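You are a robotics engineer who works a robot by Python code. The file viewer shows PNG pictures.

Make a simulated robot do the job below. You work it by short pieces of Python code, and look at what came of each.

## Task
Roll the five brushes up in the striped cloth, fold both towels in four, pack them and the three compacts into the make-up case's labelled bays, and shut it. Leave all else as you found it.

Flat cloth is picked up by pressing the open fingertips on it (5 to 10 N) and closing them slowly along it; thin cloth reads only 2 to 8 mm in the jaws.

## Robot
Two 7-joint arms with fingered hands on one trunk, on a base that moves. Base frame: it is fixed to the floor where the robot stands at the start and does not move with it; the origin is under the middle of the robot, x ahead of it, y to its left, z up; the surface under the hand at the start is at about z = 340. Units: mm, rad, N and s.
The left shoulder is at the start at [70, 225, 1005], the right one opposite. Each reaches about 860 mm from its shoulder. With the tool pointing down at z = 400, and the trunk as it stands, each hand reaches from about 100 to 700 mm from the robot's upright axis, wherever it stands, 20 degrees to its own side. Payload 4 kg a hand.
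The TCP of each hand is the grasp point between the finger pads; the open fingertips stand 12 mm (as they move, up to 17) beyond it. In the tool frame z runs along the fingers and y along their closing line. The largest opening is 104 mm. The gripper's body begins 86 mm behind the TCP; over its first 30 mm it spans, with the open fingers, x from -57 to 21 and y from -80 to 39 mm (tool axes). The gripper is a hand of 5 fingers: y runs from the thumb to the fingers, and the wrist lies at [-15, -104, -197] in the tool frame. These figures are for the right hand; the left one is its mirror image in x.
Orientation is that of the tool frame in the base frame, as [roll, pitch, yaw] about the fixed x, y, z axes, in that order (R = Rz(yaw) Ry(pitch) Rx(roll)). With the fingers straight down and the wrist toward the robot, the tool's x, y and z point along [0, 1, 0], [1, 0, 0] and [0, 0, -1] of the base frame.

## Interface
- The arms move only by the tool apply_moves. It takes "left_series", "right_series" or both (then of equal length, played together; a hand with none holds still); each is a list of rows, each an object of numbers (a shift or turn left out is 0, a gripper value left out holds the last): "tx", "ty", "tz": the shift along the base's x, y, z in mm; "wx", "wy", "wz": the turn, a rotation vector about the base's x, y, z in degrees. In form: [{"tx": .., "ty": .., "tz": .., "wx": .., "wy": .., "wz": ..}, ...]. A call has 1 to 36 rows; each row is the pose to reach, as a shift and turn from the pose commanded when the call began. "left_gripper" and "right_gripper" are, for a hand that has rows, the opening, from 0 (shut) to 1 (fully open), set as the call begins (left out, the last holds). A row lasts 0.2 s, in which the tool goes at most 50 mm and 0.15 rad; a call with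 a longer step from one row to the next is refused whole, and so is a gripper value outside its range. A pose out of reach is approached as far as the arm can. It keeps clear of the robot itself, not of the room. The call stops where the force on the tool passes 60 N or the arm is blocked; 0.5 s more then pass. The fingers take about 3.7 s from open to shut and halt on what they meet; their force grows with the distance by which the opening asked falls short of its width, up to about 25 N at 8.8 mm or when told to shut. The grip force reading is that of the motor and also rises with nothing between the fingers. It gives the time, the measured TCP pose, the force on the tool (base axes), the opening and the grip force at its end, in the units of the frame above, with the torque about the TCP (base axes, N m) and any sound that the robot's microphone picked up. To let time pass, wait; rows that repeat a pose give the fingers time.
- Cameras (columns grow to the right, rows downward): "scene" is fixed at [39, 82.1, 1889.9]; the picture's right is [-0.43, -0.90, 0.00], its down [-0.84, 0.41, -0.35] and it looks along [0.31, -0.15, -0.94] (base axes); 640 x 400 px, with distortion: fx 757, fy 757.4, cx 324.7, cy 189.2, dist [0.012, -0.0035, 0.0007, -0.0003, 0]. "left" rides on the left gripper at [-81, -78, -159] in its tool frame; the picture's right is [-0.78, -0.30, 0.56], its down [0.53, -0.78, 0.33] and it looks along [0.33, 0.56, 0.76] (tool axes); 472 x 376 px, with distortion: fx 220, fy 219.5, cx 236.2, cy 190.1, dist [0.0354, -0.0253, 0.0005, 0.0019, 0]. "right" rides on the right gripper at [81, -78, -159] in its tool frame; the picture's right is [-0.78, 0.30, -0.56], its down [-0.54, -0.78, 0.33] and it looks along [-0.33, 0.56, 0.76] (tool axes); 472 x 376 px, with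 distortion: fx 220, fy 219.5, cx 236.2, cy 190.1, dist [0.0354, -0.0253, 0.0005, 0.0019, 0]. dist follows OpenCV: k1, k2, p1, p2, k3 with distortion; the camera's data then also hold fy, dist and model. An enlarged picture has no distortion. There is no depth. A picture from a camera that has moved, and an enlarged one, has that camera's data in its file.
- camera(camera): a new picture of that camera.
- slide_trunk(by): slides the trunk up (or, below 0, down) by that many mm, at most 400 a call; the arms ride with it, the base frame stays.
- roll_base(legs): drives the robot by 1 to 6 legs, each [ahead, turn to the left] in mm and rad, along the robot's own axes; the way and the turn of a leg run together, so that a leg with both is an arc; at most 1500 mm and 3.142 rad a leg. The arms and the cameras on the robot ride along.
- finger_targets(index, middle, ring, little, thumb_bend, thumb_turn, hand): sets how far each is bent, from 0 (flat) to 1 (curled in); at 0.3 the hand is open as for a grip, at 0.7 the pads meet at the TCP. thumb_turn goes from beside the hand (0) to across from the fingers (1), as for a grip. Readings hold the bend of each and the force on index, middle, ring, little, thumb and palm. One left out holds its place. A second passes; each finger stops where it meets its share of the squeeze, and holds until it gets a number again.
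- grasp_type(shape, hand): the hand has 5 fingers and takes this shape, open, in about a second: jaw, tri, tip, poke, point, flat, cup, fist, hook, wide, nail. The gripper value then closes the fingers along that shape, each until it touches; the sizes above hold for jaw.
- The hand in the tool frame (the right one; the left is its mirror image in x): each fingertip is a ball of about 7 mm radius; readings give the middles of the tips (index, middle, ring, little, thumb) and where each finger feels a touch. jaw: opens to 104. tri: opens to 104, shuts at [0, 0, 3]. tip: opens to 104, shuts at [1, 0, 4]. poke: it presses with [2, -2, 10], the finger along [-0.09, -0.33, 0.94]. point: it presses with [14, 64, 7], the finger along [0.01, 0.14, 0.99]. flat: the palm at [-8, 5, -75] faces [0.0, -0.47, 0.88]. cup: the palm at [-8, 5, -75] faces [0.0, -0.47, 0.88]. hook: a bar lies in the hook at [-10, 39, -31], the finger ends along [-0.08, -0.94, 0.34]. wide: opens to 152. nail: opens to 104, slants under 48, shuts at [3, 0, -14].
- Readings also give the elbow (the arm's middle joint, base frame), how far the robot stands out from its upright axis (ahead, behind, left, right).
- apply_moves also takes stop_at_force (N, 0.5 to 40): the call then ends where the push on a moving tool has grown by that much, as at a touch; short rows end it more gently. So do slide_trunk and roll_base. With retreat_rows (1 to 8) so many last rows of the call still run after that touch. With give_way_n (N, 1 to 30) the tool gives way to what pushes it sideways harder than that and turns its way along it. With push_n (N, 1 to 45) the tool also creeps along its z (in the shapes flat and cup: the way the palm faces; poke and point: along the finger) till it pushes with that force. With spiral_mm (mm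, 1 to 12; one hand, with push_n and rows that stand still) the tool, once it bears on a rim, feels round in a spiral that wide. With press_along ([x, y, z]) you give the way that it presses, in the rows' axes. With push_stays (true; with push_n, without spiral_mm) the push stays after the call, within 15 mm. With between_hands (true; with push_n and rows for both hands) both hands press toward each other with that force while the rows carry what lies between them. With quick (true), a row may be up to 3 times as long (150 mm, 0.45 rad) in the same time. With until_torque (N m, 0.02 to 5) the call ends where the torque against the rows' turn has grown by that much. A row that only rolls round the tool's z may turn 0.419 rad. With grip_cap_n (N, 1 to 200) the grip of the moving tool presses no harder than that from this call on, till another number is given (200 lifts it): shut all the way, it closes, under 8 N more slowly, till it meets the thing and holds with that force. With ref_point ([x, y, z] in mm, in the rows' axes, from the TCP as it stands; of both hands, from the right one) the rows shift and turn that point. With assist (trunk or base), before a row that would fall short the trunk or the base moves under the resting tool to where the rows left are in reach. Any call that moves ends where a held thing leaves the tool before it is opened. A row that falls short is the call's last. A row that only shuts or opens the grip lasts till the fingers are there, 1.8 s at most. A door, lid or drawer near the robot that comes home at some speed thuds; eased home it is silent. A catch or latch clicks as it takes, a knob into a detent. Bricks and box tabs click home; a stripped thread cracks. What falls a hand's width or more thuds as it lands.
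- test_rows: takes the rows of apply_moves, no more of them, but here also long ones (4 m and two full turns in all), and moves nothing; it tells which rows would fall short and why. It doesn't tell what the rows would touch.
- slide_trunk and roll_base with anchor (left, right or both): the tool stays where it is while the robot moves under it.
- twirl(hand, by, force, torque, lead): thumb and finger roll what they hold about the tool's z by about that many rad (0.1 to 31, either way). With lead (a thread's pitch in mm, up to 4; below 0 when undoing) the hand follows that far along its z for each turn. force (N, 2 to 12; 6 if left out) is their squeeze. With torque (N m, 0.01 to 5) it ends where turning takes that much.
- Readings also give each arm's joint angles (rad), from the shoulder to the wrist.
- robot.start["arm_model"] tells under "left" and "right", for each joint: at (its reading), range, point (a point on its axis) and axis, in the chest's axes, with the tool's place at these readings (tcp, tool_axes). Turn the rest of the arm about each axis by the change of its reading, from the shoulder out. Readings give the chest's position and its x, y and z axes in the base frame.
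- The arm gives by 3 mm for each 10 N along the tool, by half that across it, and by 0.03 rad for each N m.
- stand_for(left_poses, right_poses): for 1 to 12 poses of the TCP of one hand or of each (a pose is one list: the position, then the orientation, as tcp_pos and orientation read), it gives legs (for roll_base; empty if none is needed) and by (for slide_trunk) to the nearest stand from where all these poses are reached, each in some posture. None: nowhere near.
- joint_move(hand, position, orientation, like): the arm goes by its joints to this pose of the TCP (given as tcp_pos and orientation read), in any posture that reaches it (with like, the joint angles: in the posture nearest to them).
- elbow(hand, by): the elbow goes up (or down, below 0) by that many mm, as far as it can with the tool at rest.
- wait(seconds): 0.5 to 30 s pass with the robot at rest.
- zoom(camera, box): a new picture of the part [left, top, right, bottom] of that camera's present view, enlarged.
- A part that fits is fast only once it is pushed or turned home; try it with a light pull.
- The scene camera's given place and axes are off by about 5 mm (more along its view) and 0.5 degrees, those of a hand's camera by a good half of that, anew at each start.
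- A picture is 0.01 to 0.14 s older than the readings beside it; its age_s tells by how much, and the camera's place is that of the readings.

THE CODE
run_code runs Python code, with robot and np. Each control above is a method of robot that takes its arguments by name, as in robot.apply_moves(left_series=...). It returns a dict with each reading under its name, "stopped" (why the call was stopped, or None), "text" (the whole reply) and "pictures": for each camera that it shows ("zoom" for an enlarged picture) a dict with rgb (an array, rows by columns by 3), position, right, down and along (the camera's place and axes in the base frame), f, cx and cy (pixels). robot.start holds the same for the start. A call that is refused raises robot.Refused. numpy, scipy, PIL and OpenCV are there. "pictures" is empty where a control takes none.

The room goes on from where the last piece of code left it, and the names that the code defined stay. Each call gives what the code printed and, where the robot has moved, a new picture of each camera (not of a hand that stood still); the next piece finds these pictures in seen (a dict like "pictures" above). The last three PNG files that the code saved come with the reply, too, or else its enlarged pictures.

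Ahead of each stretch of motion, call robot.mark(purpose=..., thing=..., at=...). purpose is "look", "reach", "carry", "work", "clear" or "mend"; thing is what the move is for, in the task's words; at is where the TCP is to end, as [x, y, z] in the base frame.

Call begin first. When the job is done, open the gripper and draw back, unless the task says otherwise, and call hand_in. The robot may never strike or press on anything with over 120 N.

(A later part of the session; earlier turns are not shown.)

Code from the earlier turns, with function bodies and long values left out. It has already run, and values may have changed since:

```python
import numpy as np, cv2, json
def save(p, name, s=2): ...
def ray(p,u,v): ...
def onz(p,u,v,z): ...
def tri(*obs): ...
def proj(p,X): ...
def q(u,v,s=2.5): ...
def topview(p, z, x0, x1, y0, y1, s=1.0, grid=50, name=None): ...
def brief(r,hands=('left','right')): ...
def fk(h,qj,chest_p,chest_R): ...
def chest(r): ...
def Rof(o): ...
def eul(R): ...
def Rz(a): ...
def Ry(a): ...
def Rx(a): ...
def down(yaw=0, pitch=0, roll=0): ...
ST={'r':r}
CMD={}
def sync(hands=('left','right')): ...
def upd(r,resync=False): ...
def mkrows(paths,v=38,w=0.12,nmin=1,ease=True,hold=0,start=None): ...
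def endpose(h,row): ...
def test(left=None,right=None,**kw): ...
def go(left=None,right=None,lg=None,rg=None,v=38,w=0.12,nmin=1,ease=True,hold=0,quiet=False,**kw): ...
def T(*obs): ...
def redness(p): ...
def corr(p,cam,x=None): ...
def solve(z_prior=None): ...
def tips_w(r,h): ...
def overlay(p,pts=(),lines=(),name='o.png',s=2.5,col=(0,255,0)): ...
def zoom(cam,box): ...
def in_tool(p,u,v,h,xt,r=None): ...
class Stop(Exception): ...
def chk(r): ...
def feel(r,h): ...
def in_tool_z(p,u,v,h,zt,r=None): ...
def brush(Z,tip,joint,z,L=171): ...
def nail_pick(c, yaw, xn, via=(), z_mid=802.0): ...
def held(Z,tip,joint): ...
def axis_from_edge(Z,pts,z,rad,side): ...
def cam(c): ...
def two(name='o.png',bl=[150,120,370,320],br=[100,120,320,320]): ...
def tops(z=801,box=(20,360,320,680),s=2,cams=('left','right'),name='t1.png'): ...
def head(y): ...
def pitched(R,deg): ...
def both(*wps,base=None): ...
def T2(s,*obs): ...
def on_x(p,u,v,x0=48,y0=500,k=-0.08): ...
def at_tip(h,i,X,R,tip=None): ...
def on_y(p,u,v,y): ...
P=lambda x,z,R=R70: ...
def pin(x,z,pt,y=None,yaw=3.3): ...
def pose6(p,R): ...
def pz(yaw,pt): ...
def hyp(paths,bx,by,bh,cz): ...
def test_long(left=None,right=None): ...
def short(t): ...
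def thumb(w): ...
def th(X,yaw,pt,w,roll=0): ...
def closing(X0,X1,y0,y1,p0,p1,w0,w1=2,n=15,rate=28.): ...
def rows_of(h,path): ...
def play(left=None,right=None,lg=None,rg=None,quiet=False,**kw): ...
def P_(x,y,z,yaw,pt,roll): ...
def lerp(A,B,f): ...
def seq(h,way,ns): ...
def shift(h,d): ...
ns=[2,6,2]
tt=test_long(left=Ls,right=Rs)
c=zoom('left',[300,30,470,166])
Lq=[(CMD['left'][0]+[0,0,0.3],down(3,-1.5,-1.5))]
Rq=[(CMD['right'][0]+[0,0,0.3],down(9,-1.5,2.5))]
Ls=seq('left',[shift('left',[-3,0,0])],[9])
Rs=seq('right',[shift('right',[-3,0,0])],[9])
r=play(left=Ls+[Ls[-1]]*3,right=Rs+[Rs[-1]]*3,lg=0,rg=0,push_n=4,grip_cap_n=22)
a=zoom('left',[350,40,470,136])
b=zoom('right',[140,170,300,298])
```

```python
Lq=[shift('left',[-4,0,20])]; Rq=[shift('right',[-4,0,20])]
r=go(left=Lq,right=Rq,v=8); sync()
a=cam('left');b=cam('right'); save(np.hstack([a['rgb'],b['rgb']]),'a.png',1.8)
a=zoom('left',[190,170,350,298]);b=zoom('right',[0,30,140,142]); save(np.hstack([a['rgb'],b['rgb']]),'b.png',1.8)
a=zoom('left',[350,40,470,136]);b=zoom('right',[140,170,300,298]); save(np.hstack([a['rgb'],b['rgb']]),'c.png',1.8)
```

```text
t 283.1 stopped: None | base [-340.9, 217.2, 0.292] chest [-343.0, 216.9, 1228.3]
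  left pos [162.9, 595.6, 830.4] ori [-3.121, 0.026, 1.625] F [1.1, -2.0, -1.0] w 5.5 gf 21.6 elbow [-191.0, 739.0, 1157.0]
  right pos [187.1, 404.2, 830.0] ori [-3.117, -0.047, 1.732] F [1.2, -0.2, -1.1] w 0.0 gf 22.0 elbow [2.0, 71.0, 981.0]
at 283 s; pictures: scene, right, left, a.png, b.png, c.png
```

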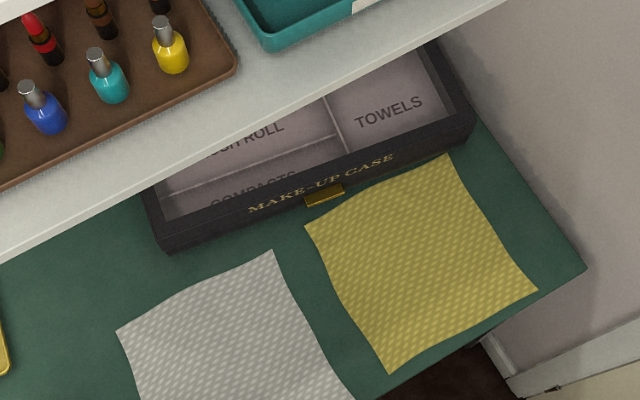

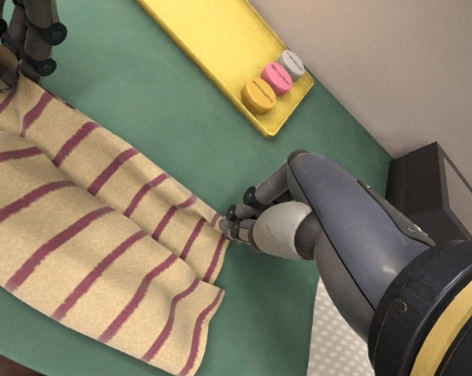

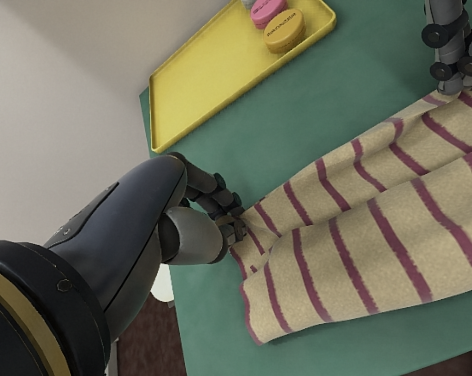

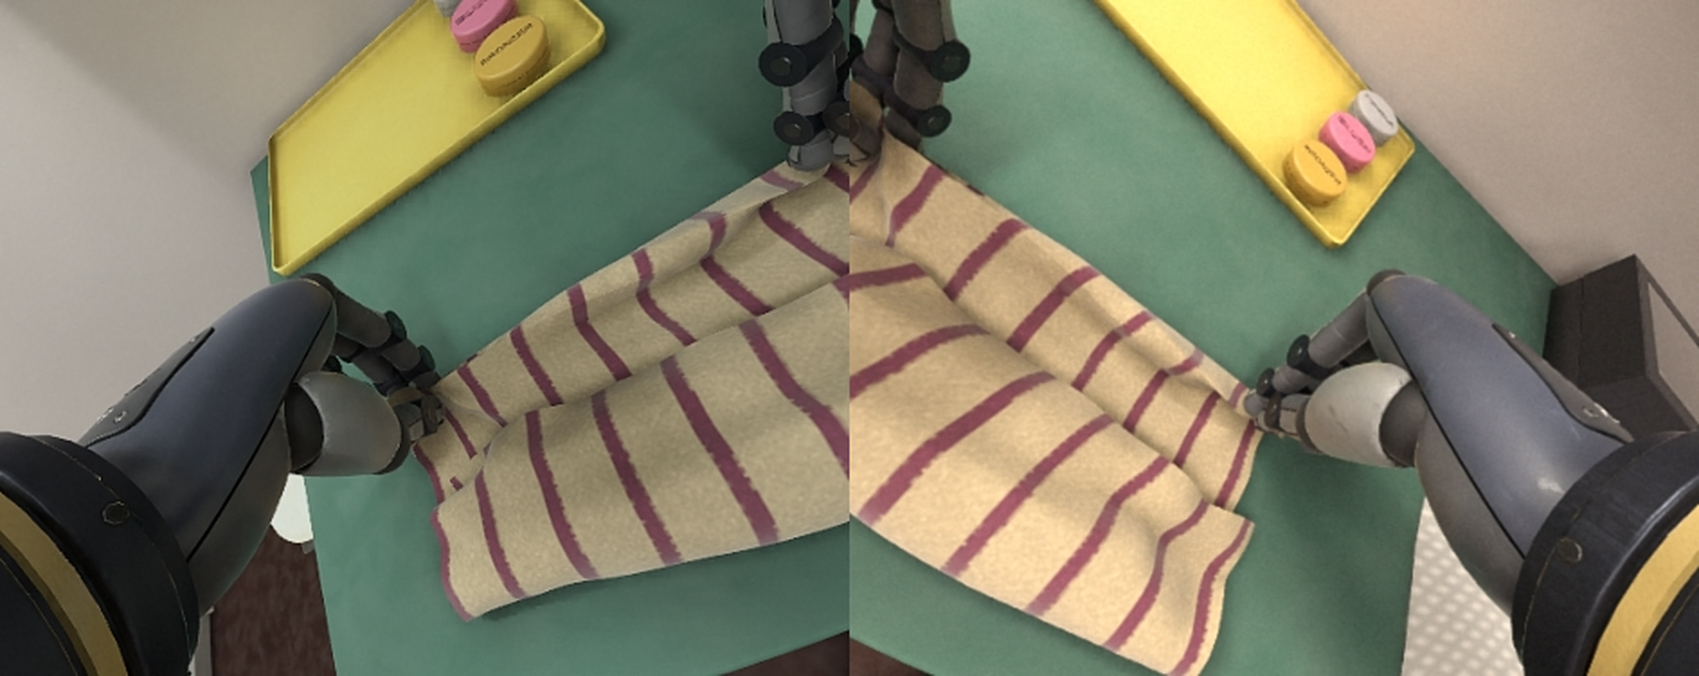

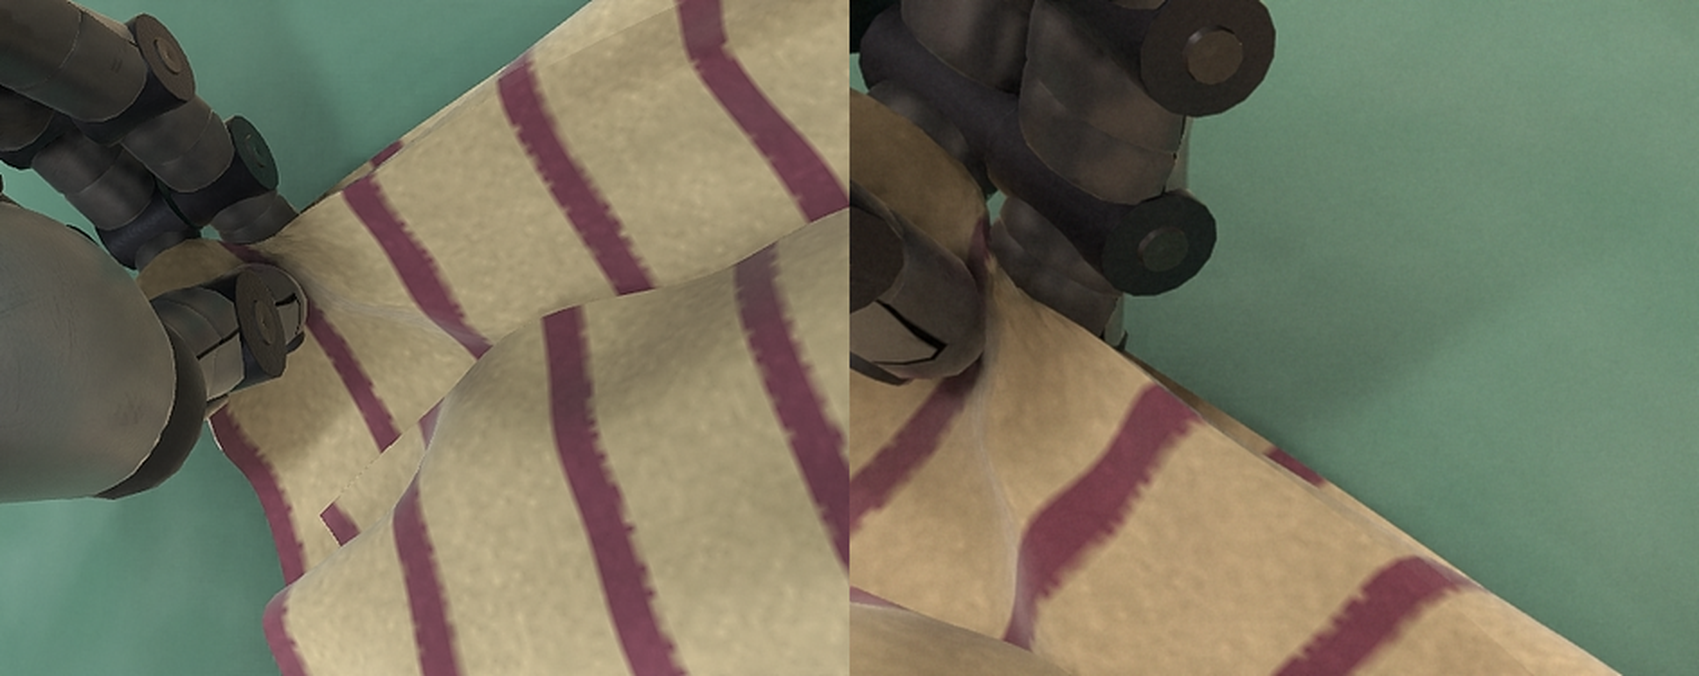

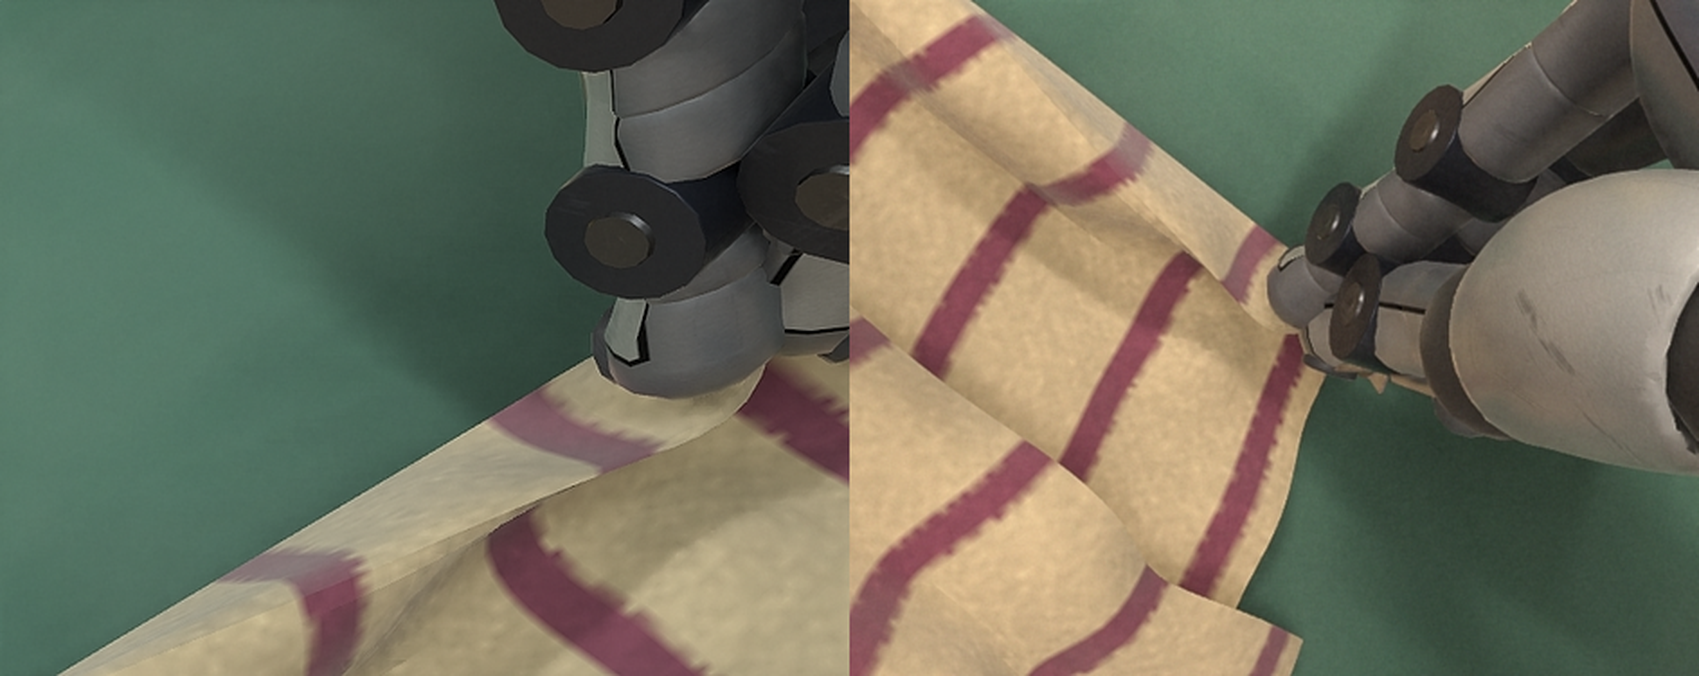

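```python
a=zoom('left',[220,100,470,360]); save(a,'a.png',2.4)
b=zoom('right',[0,80,280,376]); save(b,'b.png',2.4)
print(a['rgb'].shape,tips_w(ST['r'],'left').round(1),tips_w(ST['r'],'right').round(1))
```

```text
(376, 472, 3) [[176.6 589.8 827. ]
 [175.3 607.4 827.5]
 [171.3 623.7 829.4]
 [173.7 639.7 841.1]
 [167.2 596.  830. ]] [[189.3 411.7 825.8]
 [195.1 393.2 825.5]
 [191.4 376.1 828.1]
 [196.8 361.2 841.3]
 [188.  402.6 826.7]]
at 283 s; pictures: a.png, b.png
```

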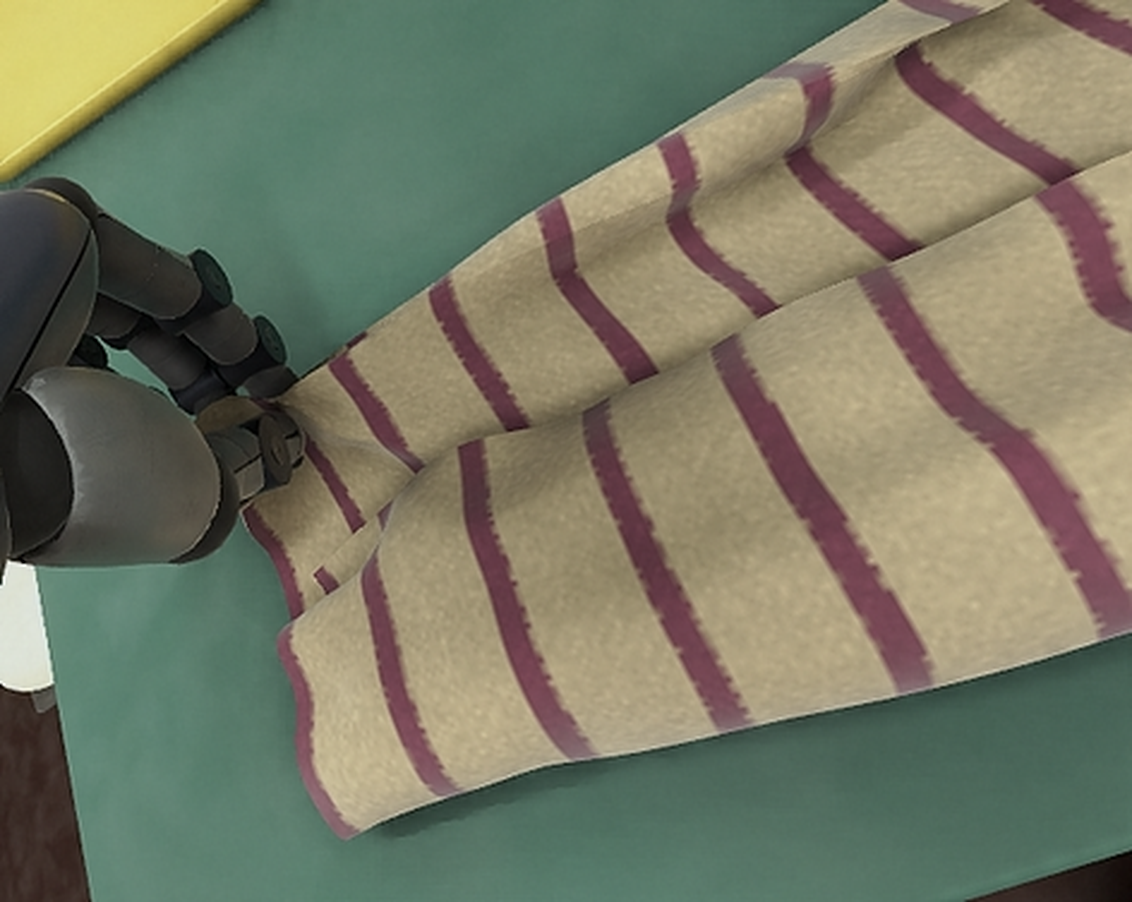

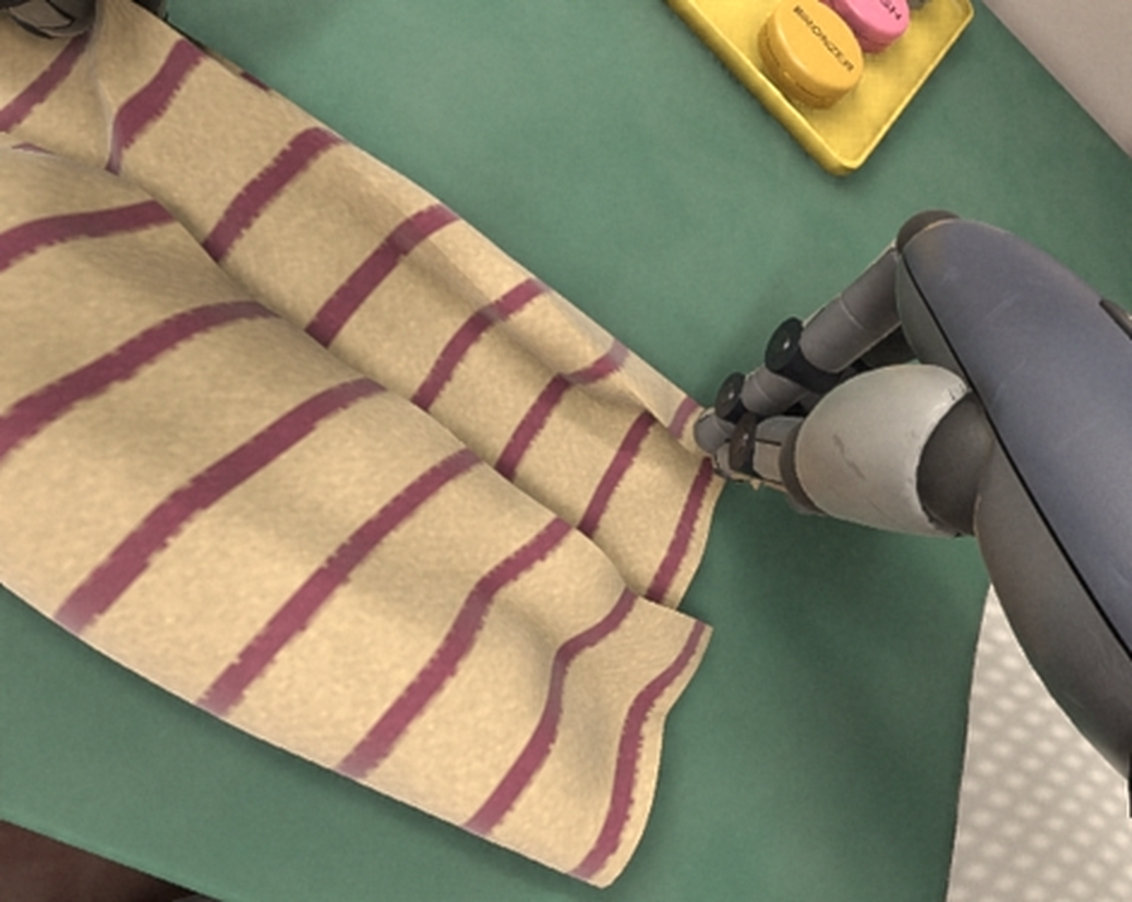

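```python
def curve_match(pa,ptsa,pb,ptsb,s=2.4):
    # for each point on curve a find best point on densified curve b
    pb_=np.array(ptsb,float); t=np.linspace(0,len(pb_)-1,120); B=np.stack([np.interp(t,np.arange(len(pb_)),pb_[:,i]) for i in (0,1)],1)
    out=[]
    for u,v in ptsa:
        best=min((T2(s,(pa,u,v),(pb,*w)) for w in B),key=lambda z:z[1][0]); out.append((best[0].round().tolist(),best[1][0]))
    return out
print('s4',curve_match(a,[(595,405),(603,470),(630,540),(672,625),(715,700),(735,722)],b,[(372,385),(320,410),(250,455),(170,510),(110,575),(70,620)]))
print('s3',curve_match(a,[(722,345),(752,400),(800,490),(850,570),(900,660),(915,688)],b,[(470,455),(420,485),(350,550),(270,640),(215,708)]))
print('s2',curve_match(a,[(873,273),(910,335),(965,405),(1015,445),(1070,530),(1115,630)],b,[(565,523),(525,555),(485,590),(460,640),(410,700),(355,772)]))
print('flap s4',curve_match(a,[(550,205),(565,275),(642,375)],b,[(447,212),(405,238),(350,300),(318,338)]))
print('flap s5',curve_match(a,[(440,285),(470,350),(515,425)],b,[(330,135),(290,160),(215,250)]))
```

```text
s4 [([213.0, 531.0, 558.0], 5.2), ([208.0, 553.0, 452.0], 0.1), ([156.0, 555.0, 502.0], 0.0), ([107.0, 551.0, 559.0], 0.3), ([72.0, 551.0, 546.0], 0.1), ([63.0, 546.0, 562.0], 0.2)]
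s3 [([217.0, 460.0, 545.0], 5.5), ([190.0, 465.0, 547.0], 0.2), ([140.0, 472.0, 572.0], 0.0), ([104.0, 474.0, 569.0], 0.1), ([66.0, 474.0, 528.0], 0.2), ([53.0, 473.0, 510.0], 0.1)]
s2 [([219.0, 384.0, 542.0], 5.8), ([195.0, 384.0, 516.0], 0.1), ([146.0, 404.0, 587.0], 0.2), ([125.0, 401.0, 590.0], 0.1), ([93.0, 400.0, 567.0], 0.3), ([50.0, 387.0, 474.0], 0.4)]
flap s4 [([187.0, 506.0, 829.0], 0.0), ([177.0, 512.0, 813.0], 0.1), ([148.0, 508.0, 808.0], 0.3)]
flap s5 [([183.0, 538.0, 829.0], 0.0), ([167.0, 539.0, 821.0], 0.1), ([151.0, 540.0, 807.0], 0.4)]
at 283 s; pictures: none, as the robot has not moved
```

```python
print('s6',curve_match(a,[(470,448),(478,510),(495,580)],b,[(170,210),(100,220),(40,238),(0,255)]))
print('s5',curve_match(a,[(595,408),(603,470),(630,540),(660,600)],b,[(265,308),(200,318),(120,360),(50,405),(0,440)]))
print('s4',curve_match(a,[(722,348),(752,400),(800,490),(850,570),(900,660),(915,688)],b,[(372,385),(320,410),(250,455),(170,510),(110,575),(70,620)]))
print('s3',curve_match(a,[(873,276),(910,335),(965,405),(1015,445),(1070,530),(1115,630)],b,[(470,455),(420,485),(350,550),(270,640),(215,708)]))
print('s2',curve_match(a,[(1058,192),(1092,240),(1112,305)],b,[(565,523),(525,555),(485,590),(460,640),(410,700),(355,772)]))
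```

```text
s6 [([147.0, 550.0, 816.0], 0.0), ([131.0, 553.0, 823.0], 0.0), ([120.0, 557.0, 817.0], 2.7)]
s5 [([144.0, 521.0, 814.0], 0.1), ([129.0, 525.0, 821.0], 0.0), ([115.0, 527.0, 821.0], 0.1), ([102.0, 527.0, 822.0], 0.0)]
s4 [([145.0, 491.0, 809.0], 0.1), ([130.0, 494.0, 822.0], 0.0), ([111.0, 496.0, 827.0], 0.0), ([97.0, 497.0, 828.0], 0.0), ([82.0, 497.0, 817.0], 0.0), ([78.0, 497.0, 813.0], 1.4)]
s3 [([144.0, 462.0, 815.0], 0.0), ([129.0, 466.0, 824.0], 0.1), ([114.0, 468.0, 828.0], 0.1), ([105.0, 467.0, 834.0], 0.1), ([92.0, 468.0, 827.0], 0.1), ([78.0, 467.0, 808.0], 1.0)]
s2 [([142.0, 433.0, 822.0], 0.1), ([131.0, 437.0, 827.0], 0.0), ([121.0, 438.0, 818.0], 0.1)]
at 283 s; pictures: none, as the robot has not moved
```

```python
Lq=[P_(150,595,846,3,8,-1.5),P_(125,594,848,1,22,-1.5),P_(108,593,843,-1,36,-1.5),P_(97,592,839,-2,45,-1.5)]
Rq=[P_(163,403,856,9,8,2.5),P_(133,402,860,9,22,2.5),P_(107,401,850,9,36,2.5),P_(92,400,840,9,45,2.5)]
t=test(left=Lq,right=Rq,v=10)
if 'every row' in t['text']:
    robot.mark(purpose='work',thing='striped cloth',at=Lq[-1][0].tolist())
    r=go(left=Lq,right=Rq,v=10)
    a=zoom('left',[200,90,470,306]); save(a,'a.png',2.4)
    b=zoom('right',[0,70,280,294]); save(b,'b.png',2.4)
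```

```text
13 rows: every row is in reach
left fingertips at the last pose, as now bent (base frame): [[110.0, 586.0, 847.0], [109.0, 603.0, 846.0], [105.0, 620.0, 846.0], [99.0, 635.0, 856.0], [100.0, 592.0, 842.0]]
right fingertips at the last pose, as now bent (base frame): [[96.0, 408.0, 840.0], [100.0, 389.0, 841.0], [96.0, 372.0, 838.0], [90.0, 356.0, 848.0], [94.0, 398.0, 838.0]]
t 286.2 stopped: None | base [-340.9, 217.2, 0.292] chest [-343.0, 217.1, 1229.4]
  left pos [97.8, 592.0, 838.8] ori [2.363, 0.027, 1.537] F [3.1, -3.9, 0.4] w 5.3 gf 21.8 elbow [-352.0, 738.0, 1064.0]
  right pos [90.9, 399.9, 839.4] ori [2.355, -0.047, 1.731] F [0.6, -1.4, 1.1] w 0.0 gf 22.0 elbow [-62.0, 44.0, 936.0]
at 286 s; pictures: scene, right, left, a.png, b.png
```

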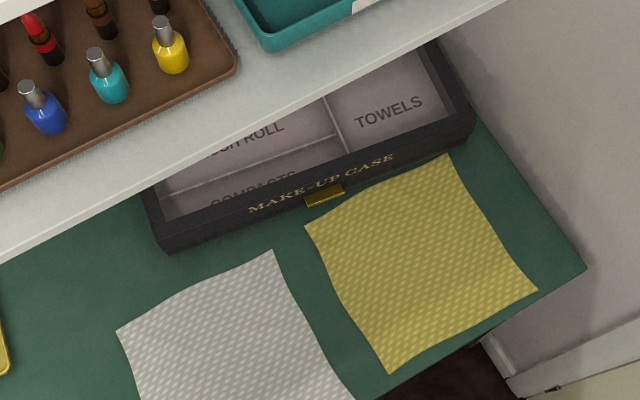

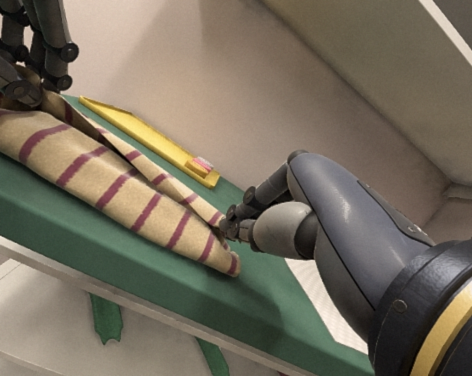

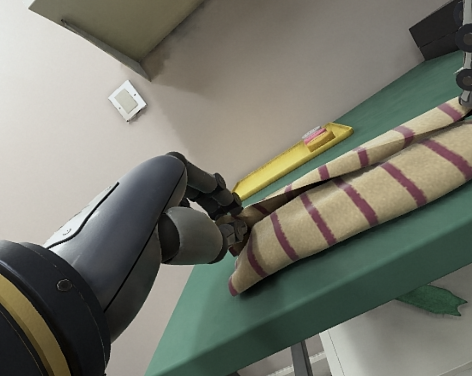

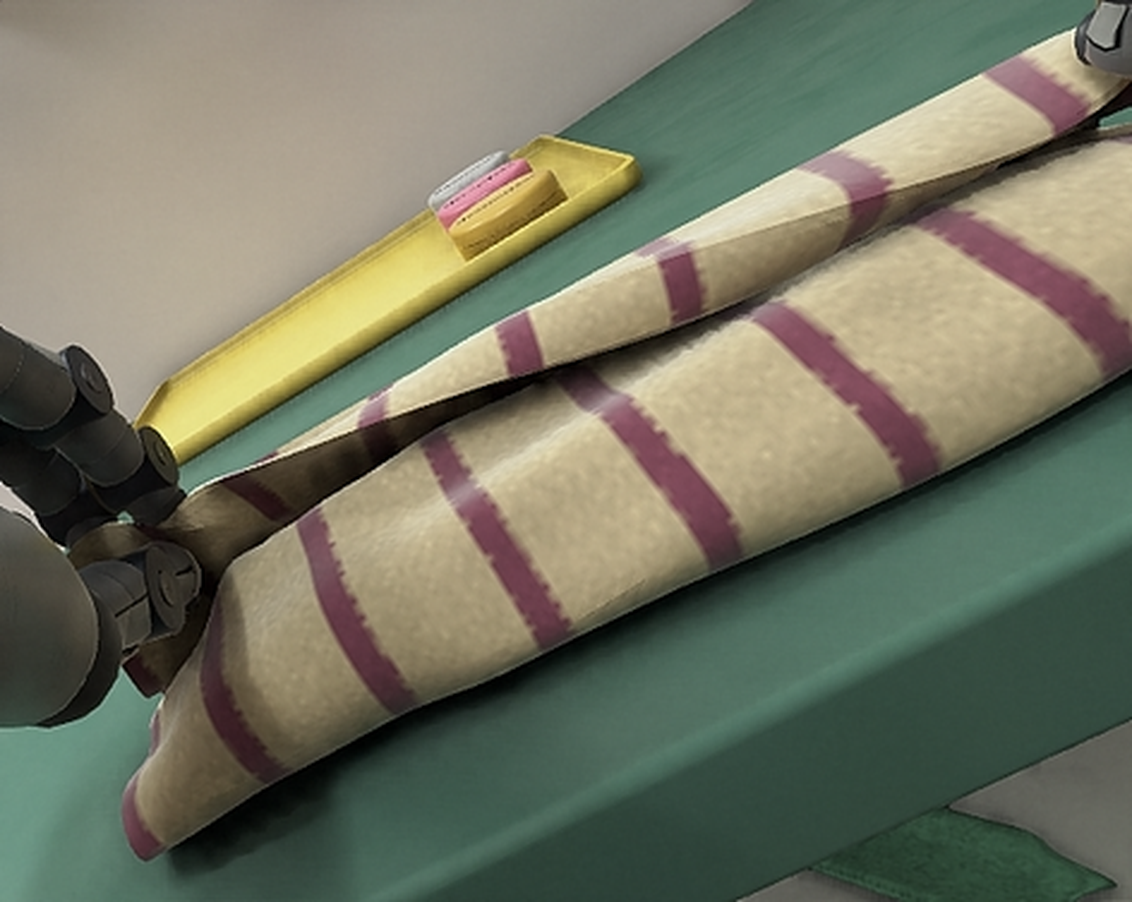

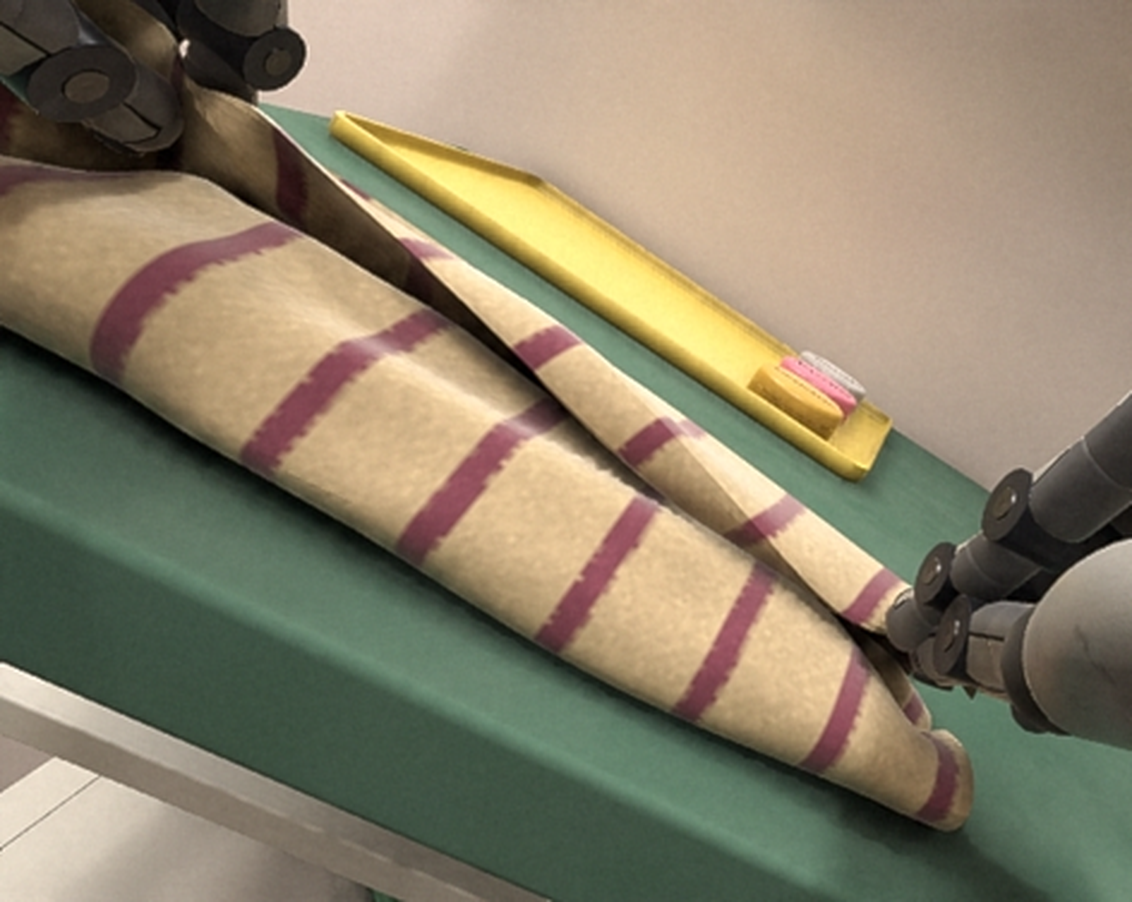

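```python
for nm,pa,pb in [('apex s4',(525,372),(527,358)),('top s4',(513,320),(570,335)),('apex s3',(687,316),(632,457)),('top s3',(675,246),(670,428)),('apex s2',(870,195),(760,525)),('s2 back',(820,162),(793,505)),('apex s5',(375,424),(413,250)),('apex s6',(235,480),(283,140)),('apex s1',(1075,120),(855,617))]:
    print(nm,T2(2.4,(a,*pa),(b,*pb)))
print('s4',curve_match(a,[(575,378),(605,402),(660,455),(705,520),(724,558)],b,[(550,405),(510,430),(460,490),(425,535),(412,555)]))
print('s5',curve_match(a,[(435,440),(462,492),(500,555),(540,610),(553,640)],b,[(435,318),(365,347),(300,400),(265,445),(255,465)]))
print('s2',curve_match(a,[(935,222),(1000,250),(1070,300),(1115,355)],b,[(765,575),(735,625),(700,685),(685,715)]))
```

```text
apex s4 (array([101.2, 506.4, 839.7]), [0.6, 0.6])
top s4 (array([106.8, 502.9, 847.7]), [0.4, 0.4])
apex s3 (array([101.8, 478.1, 833.2]), [0.7, 0.7])
top s3 (array([100.7, 474.3, 844.7]), [0.5, 0.5])
apex s2 (array([ 95.7, 447.4, 837.7]), [0.5, 0.5])
s2 back (array([117.1, 443.3, 839.6]), [0.0, 0.0])
apex s5 (array([ 99.6, 534.5, 846.6]), [0.6, 0.6])
apex s6 (array([ 99.8, 564. , 851.4]), [0.4, 0.4])
apex s1 (array([ 96.1, 419. , 831.2]), [0.4, 0.4])
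s4 [([105.0, 499.0, 832.0], 0.1), ([91.0, 498.0, 830.0], 0.0), ([78.0, 497.0, 823.0], 0.0), ([73.0, 497.0, 812.0], 0.1), ([73.0, 498.0, 805.0], 0.3)]
s5 [([104.0, 527.0, 835.0], 0.0), ([87.0, 527.0, 831.0], 0.1), ([76.0, 527.0, 822.0], 0.0), ([69.0, 526.0, 813.0], 0.0), ([71.0, 527.0, 806.0], 0.1)]
s2 [([98.0, 440.0, 827.0], 0.0), ([85.0, 441.0, 823.0], 0.0), ([75.0, 440.0, 816.0], 0.1), ([73.0, 440.0, 806.0], 0.0)]
at 286 s; pictures: none, as the robot has not moved
```

```python
Lq=[P_(86,592,836,-2,48,-1.5),P_(77,591,830,-2,50,-1.5)]
Rq=[P_(82,399,836,9,48,2.5),P_(74,398,829,9,50,2.5)]
r=go(left=Lq,right=Rq,v=7)
a=zoom('left',[200,90,470,306]);b=zoom('right',[0,70,280,294]); save(np.hstack([a['rgb'],b['rgb']]),'c.png',1.8)
Lq=[P_(76,591,830,-2,50,-1.5),P_(72,591,829,-2,50,-1.5),P_(48,591,830,-2,50,-1.5),P_(50,588,865,-2,35,-1.5),P_(85,580,880,0,12,-4)]
Rq=[P_(73,398,829,9,50,2.5),P_(69,398,828,9,50,2.5),P_(47,396,829,9,50,2.5),P_(52,400,865,9,35,2.5),P_(90,410,880,9,12,6)]
ns=[2,2,3,3,3]
Ls,Rs=seq('left',Lq,ns),seq('right',Rq,ns)
tt=test_long(left=Ls,right=Rs); print(tt)
if 'every row' in tt:
    robot.mark(purpose='clear',thing='striped cloth',at=Lq[-1][0].tolist())
    r=play(left=Ls,right=Rs,lg=26/104,rg=26/104)
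    a=zoom('left',[200,120,470,336]); save(a,'a.png',2.4)
    b=zoom('right',[0,110,280,334]); save(b,'b.png',2.4)
```

```text
t 287.7 stopped: None | base [-340.9, 217.2, 0.292] chest [-343.2, 217.0, 1228.7]
  left pos [77.0, 591.0, 831.0] ori [2.269, 0.024, 1.536] F [4.5, -5.5, 3.0] w 5.3 gf 22.0 elbow [-363.0, 734.0, 1058.0]
  right pos [73.2, 398.5, 828.9] ori [2.271, -0.047, 1.73] F [0.8, -1.4, 2.8] w 0.0 gf 22.3 elbow [-72.0, 49.0, 931.0]
every row is in reach
t 292.2 stopped: None | base [-340.9, 217.2, 0.292] chest [-342.4, 216.8, 1228.5]
  left pos [85.6, 579.8, 879.6] ori [2.933, 0.068, 1.572] F [1.7, -2.3, 1.0] w 25.5 gf 0.0 elbow [-303.0, 771.0, 1148.0]
  right pos [89.8, 410.2, 879.5] ori [2.935, -0.104, 1.731] F [-1.4, -1.6, 1.7] w 24.9 gf 0.0 elbow [-47.1, 62.1, 945.0]
at 292 s; pictures: scene, right, left, c.png, a.png, b.png
```

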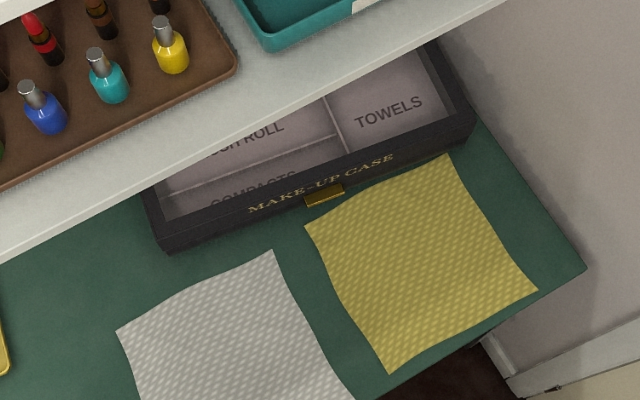

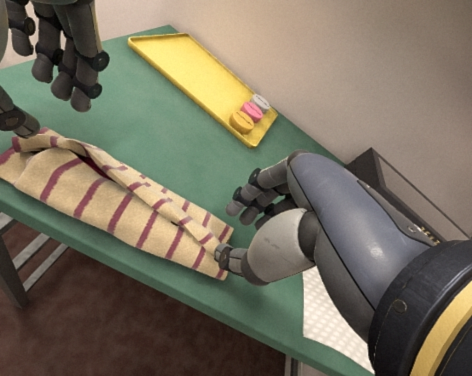

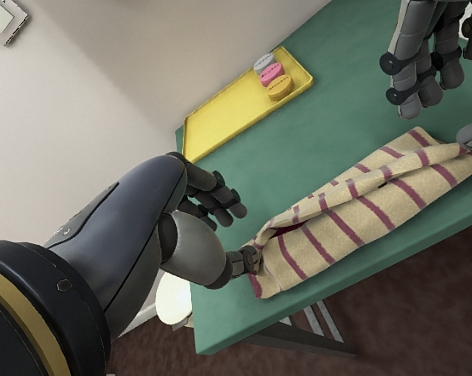

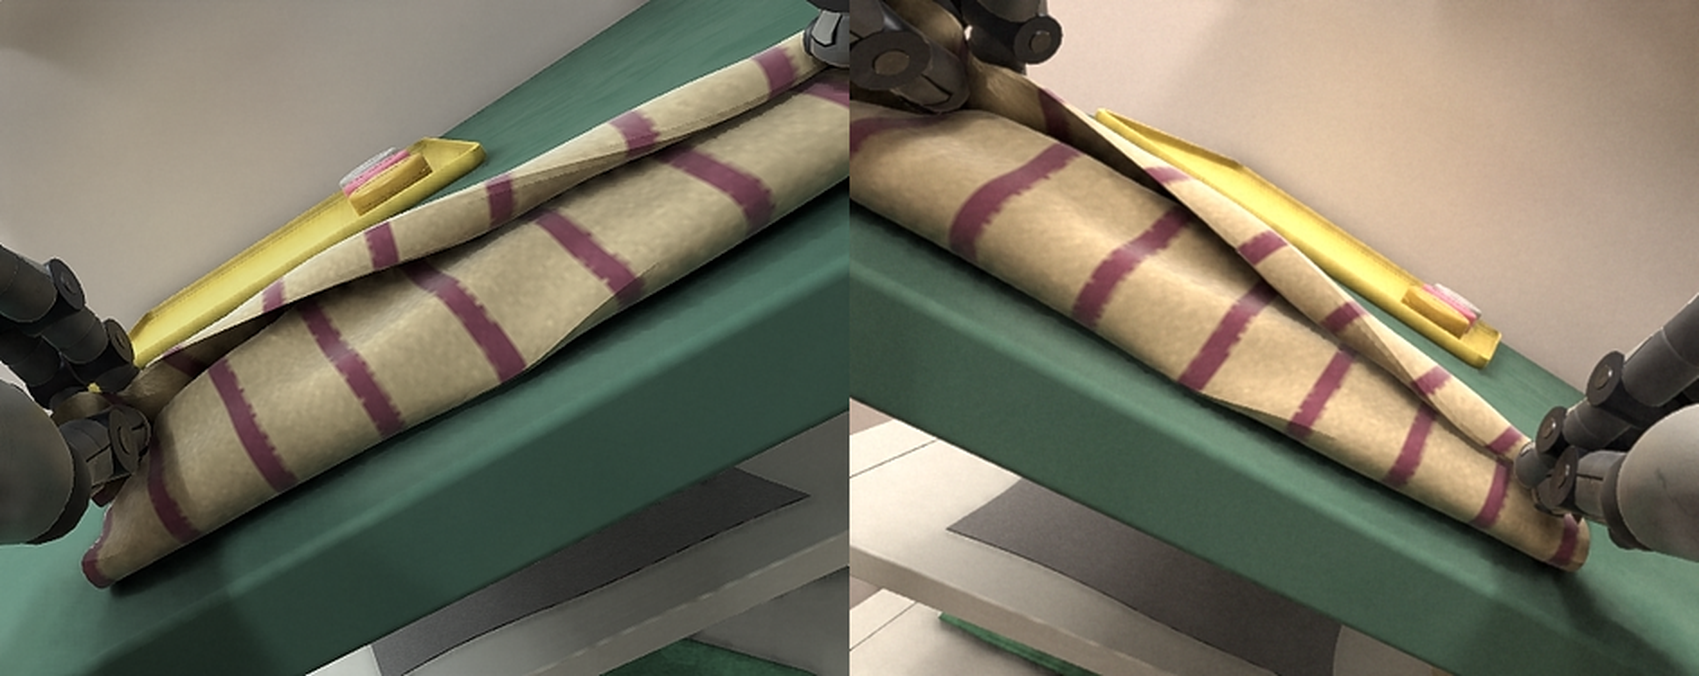

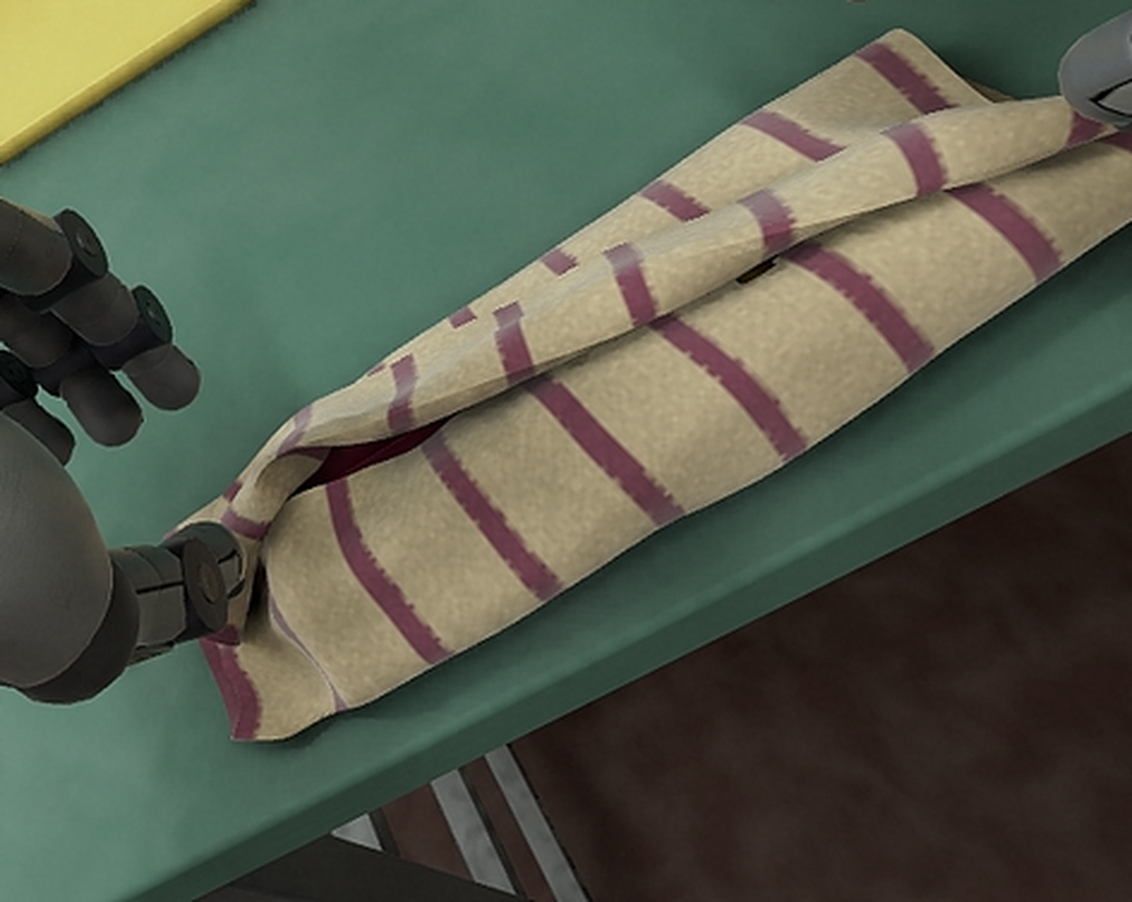

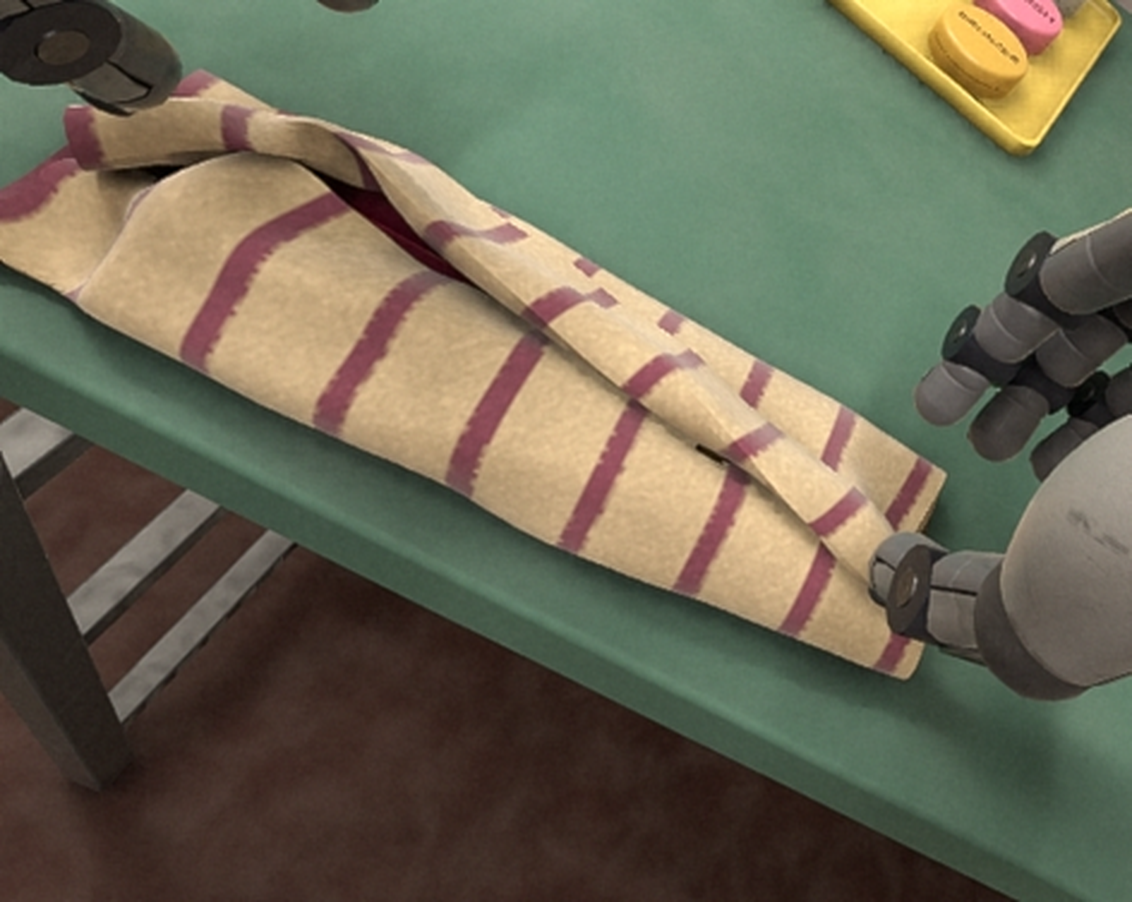

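```python
print('in s6',curve_match(a,[(338,484),(345,530),(375,585),(420,635),(440,658)],b,[(345,198),(290,220),(245,255),(210,310),(192,365)]))
print('in s5',curve_match(a,[(433,440),(460,485),(510,545),(550,592)],b,[(435,278),(390,310),(350,365),(328,428)]))
print('in s4',curve_match(a,[(540,382),(580,425),(630,475),(668,518)],b,[(535,340),(500,390),(470,450),(460,490)]))
print('in s2',curve_match(a,[(800,250),(860,290),(900,335),(922,362)],b,[(738,475),(715,525),(692,575),(686,592)]))
for nm,pa,pb in [('hem s4 edge',(507,307),(610,297)),('hem s3 edge',(618,248),(695,360)),('hem s2 edge',(755,195),(772,430)),('hem s1 edge',(905,127),(855,495)),('hem s5 edge',(403,358),(522,230)),('apex s4',(520,378),(535,320)),('apex s3',(645,320),(635,392)),('apex s5',(400,425),(432,238)),('apex s6',(285,450),(345,140)),
   ('far s3',(550,255),(680,318)),('far s2',(652,188),(763,370)),('far s1',(760,115),(848,410)),('far s0',(868,47),(925,465)),('far s4',(455,315),(592,263))]:
    print(nm,T2(2.4,(a,*pa),(b,*pb)))
ps=tops(815,(20,220,340,680),2.5)
c=zoom('left',[245,185,335,257]); d=zoom('right',[40,120,140,200]); save(np.hstack([c['rgb'],d['rgb']]),'c.png',1.8)
```

```text
in s6 [([90.0, 556.0, 833.0], 0.0), ([81.0, 559.0, 830.0], 0.1), ([68.0, 558.0, 826.0], 0.1), ([57.0, 555.0, 817.0], 0.1), ([53.0, 554.0, 809.0], 0.2)]
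in s5 [([95.0, 532.0, 824.0], 0.2), ([78.0, 530.0, 830.0], 0.1), ([63.0, 527.0, 826.0], 0.1), ([57.0, 526.0, 810.0], 0.3)]
in s4 [([93.0, 504.0, 830.0], 0.2), ([79.0, 501.0, 830.0], 0.1), ([67.0, 498.0, 824.0], 0.0), ([62.0, 496.0, 807.0], 0.2)]
in s2 [([92.0, 446.0, 831.0], 0.1), ([77.0, 444.0, 834.0], 0.0), ([70.0, 441.0, 823.0], 0.1), ([67.0, 439.0, 814.0], 0.2)]
hem s4 edge (array([122.6, 501. , 819.7]), [0.0, 0.0])
hem s3 edge (array([118.2, 472.1, 824.9]), [0.4, 0.4])
hem s2 edge (array([107.2, 444.8, 833.8]), [0.4, 0.4])
hem s1 edge (array([ 99.5, 418.9, 841.8]), [0.3, 0.3])
hem s5 edge (array([125.8, 530.8, 817.3]), [0.2, 0.2])
apex s4 (array([ 95.9, 507.1, 830.6]), [0.4, 0.4])
apex s3 (array([ 94.6, 477.9, 830.9]), [0.5, 0.5])
apex s5 (array([ 97.1, 536.5, 833.7]), [0.0, 0.0])
apex s6 (array([101.8, 564. , 839.6]), [0.0, 0.0])
far s3 (array([136.8, 484.2, 811.4]), [0.0, 0.0])
far s2 (array([134.3, 455.7, 818. ]), [0.6, 0.6])
far s1 (array([130.9, 429.6, 828.3]), [0.2, 0.2])
far s0 (array([139.4, 399.1, 818.8]), [0.7, 0.7])
far s4 (array([135.9, 513.6, 809.7]), [0.3, 0.3])
at 292 s; pictures: t1.png, c.png
```

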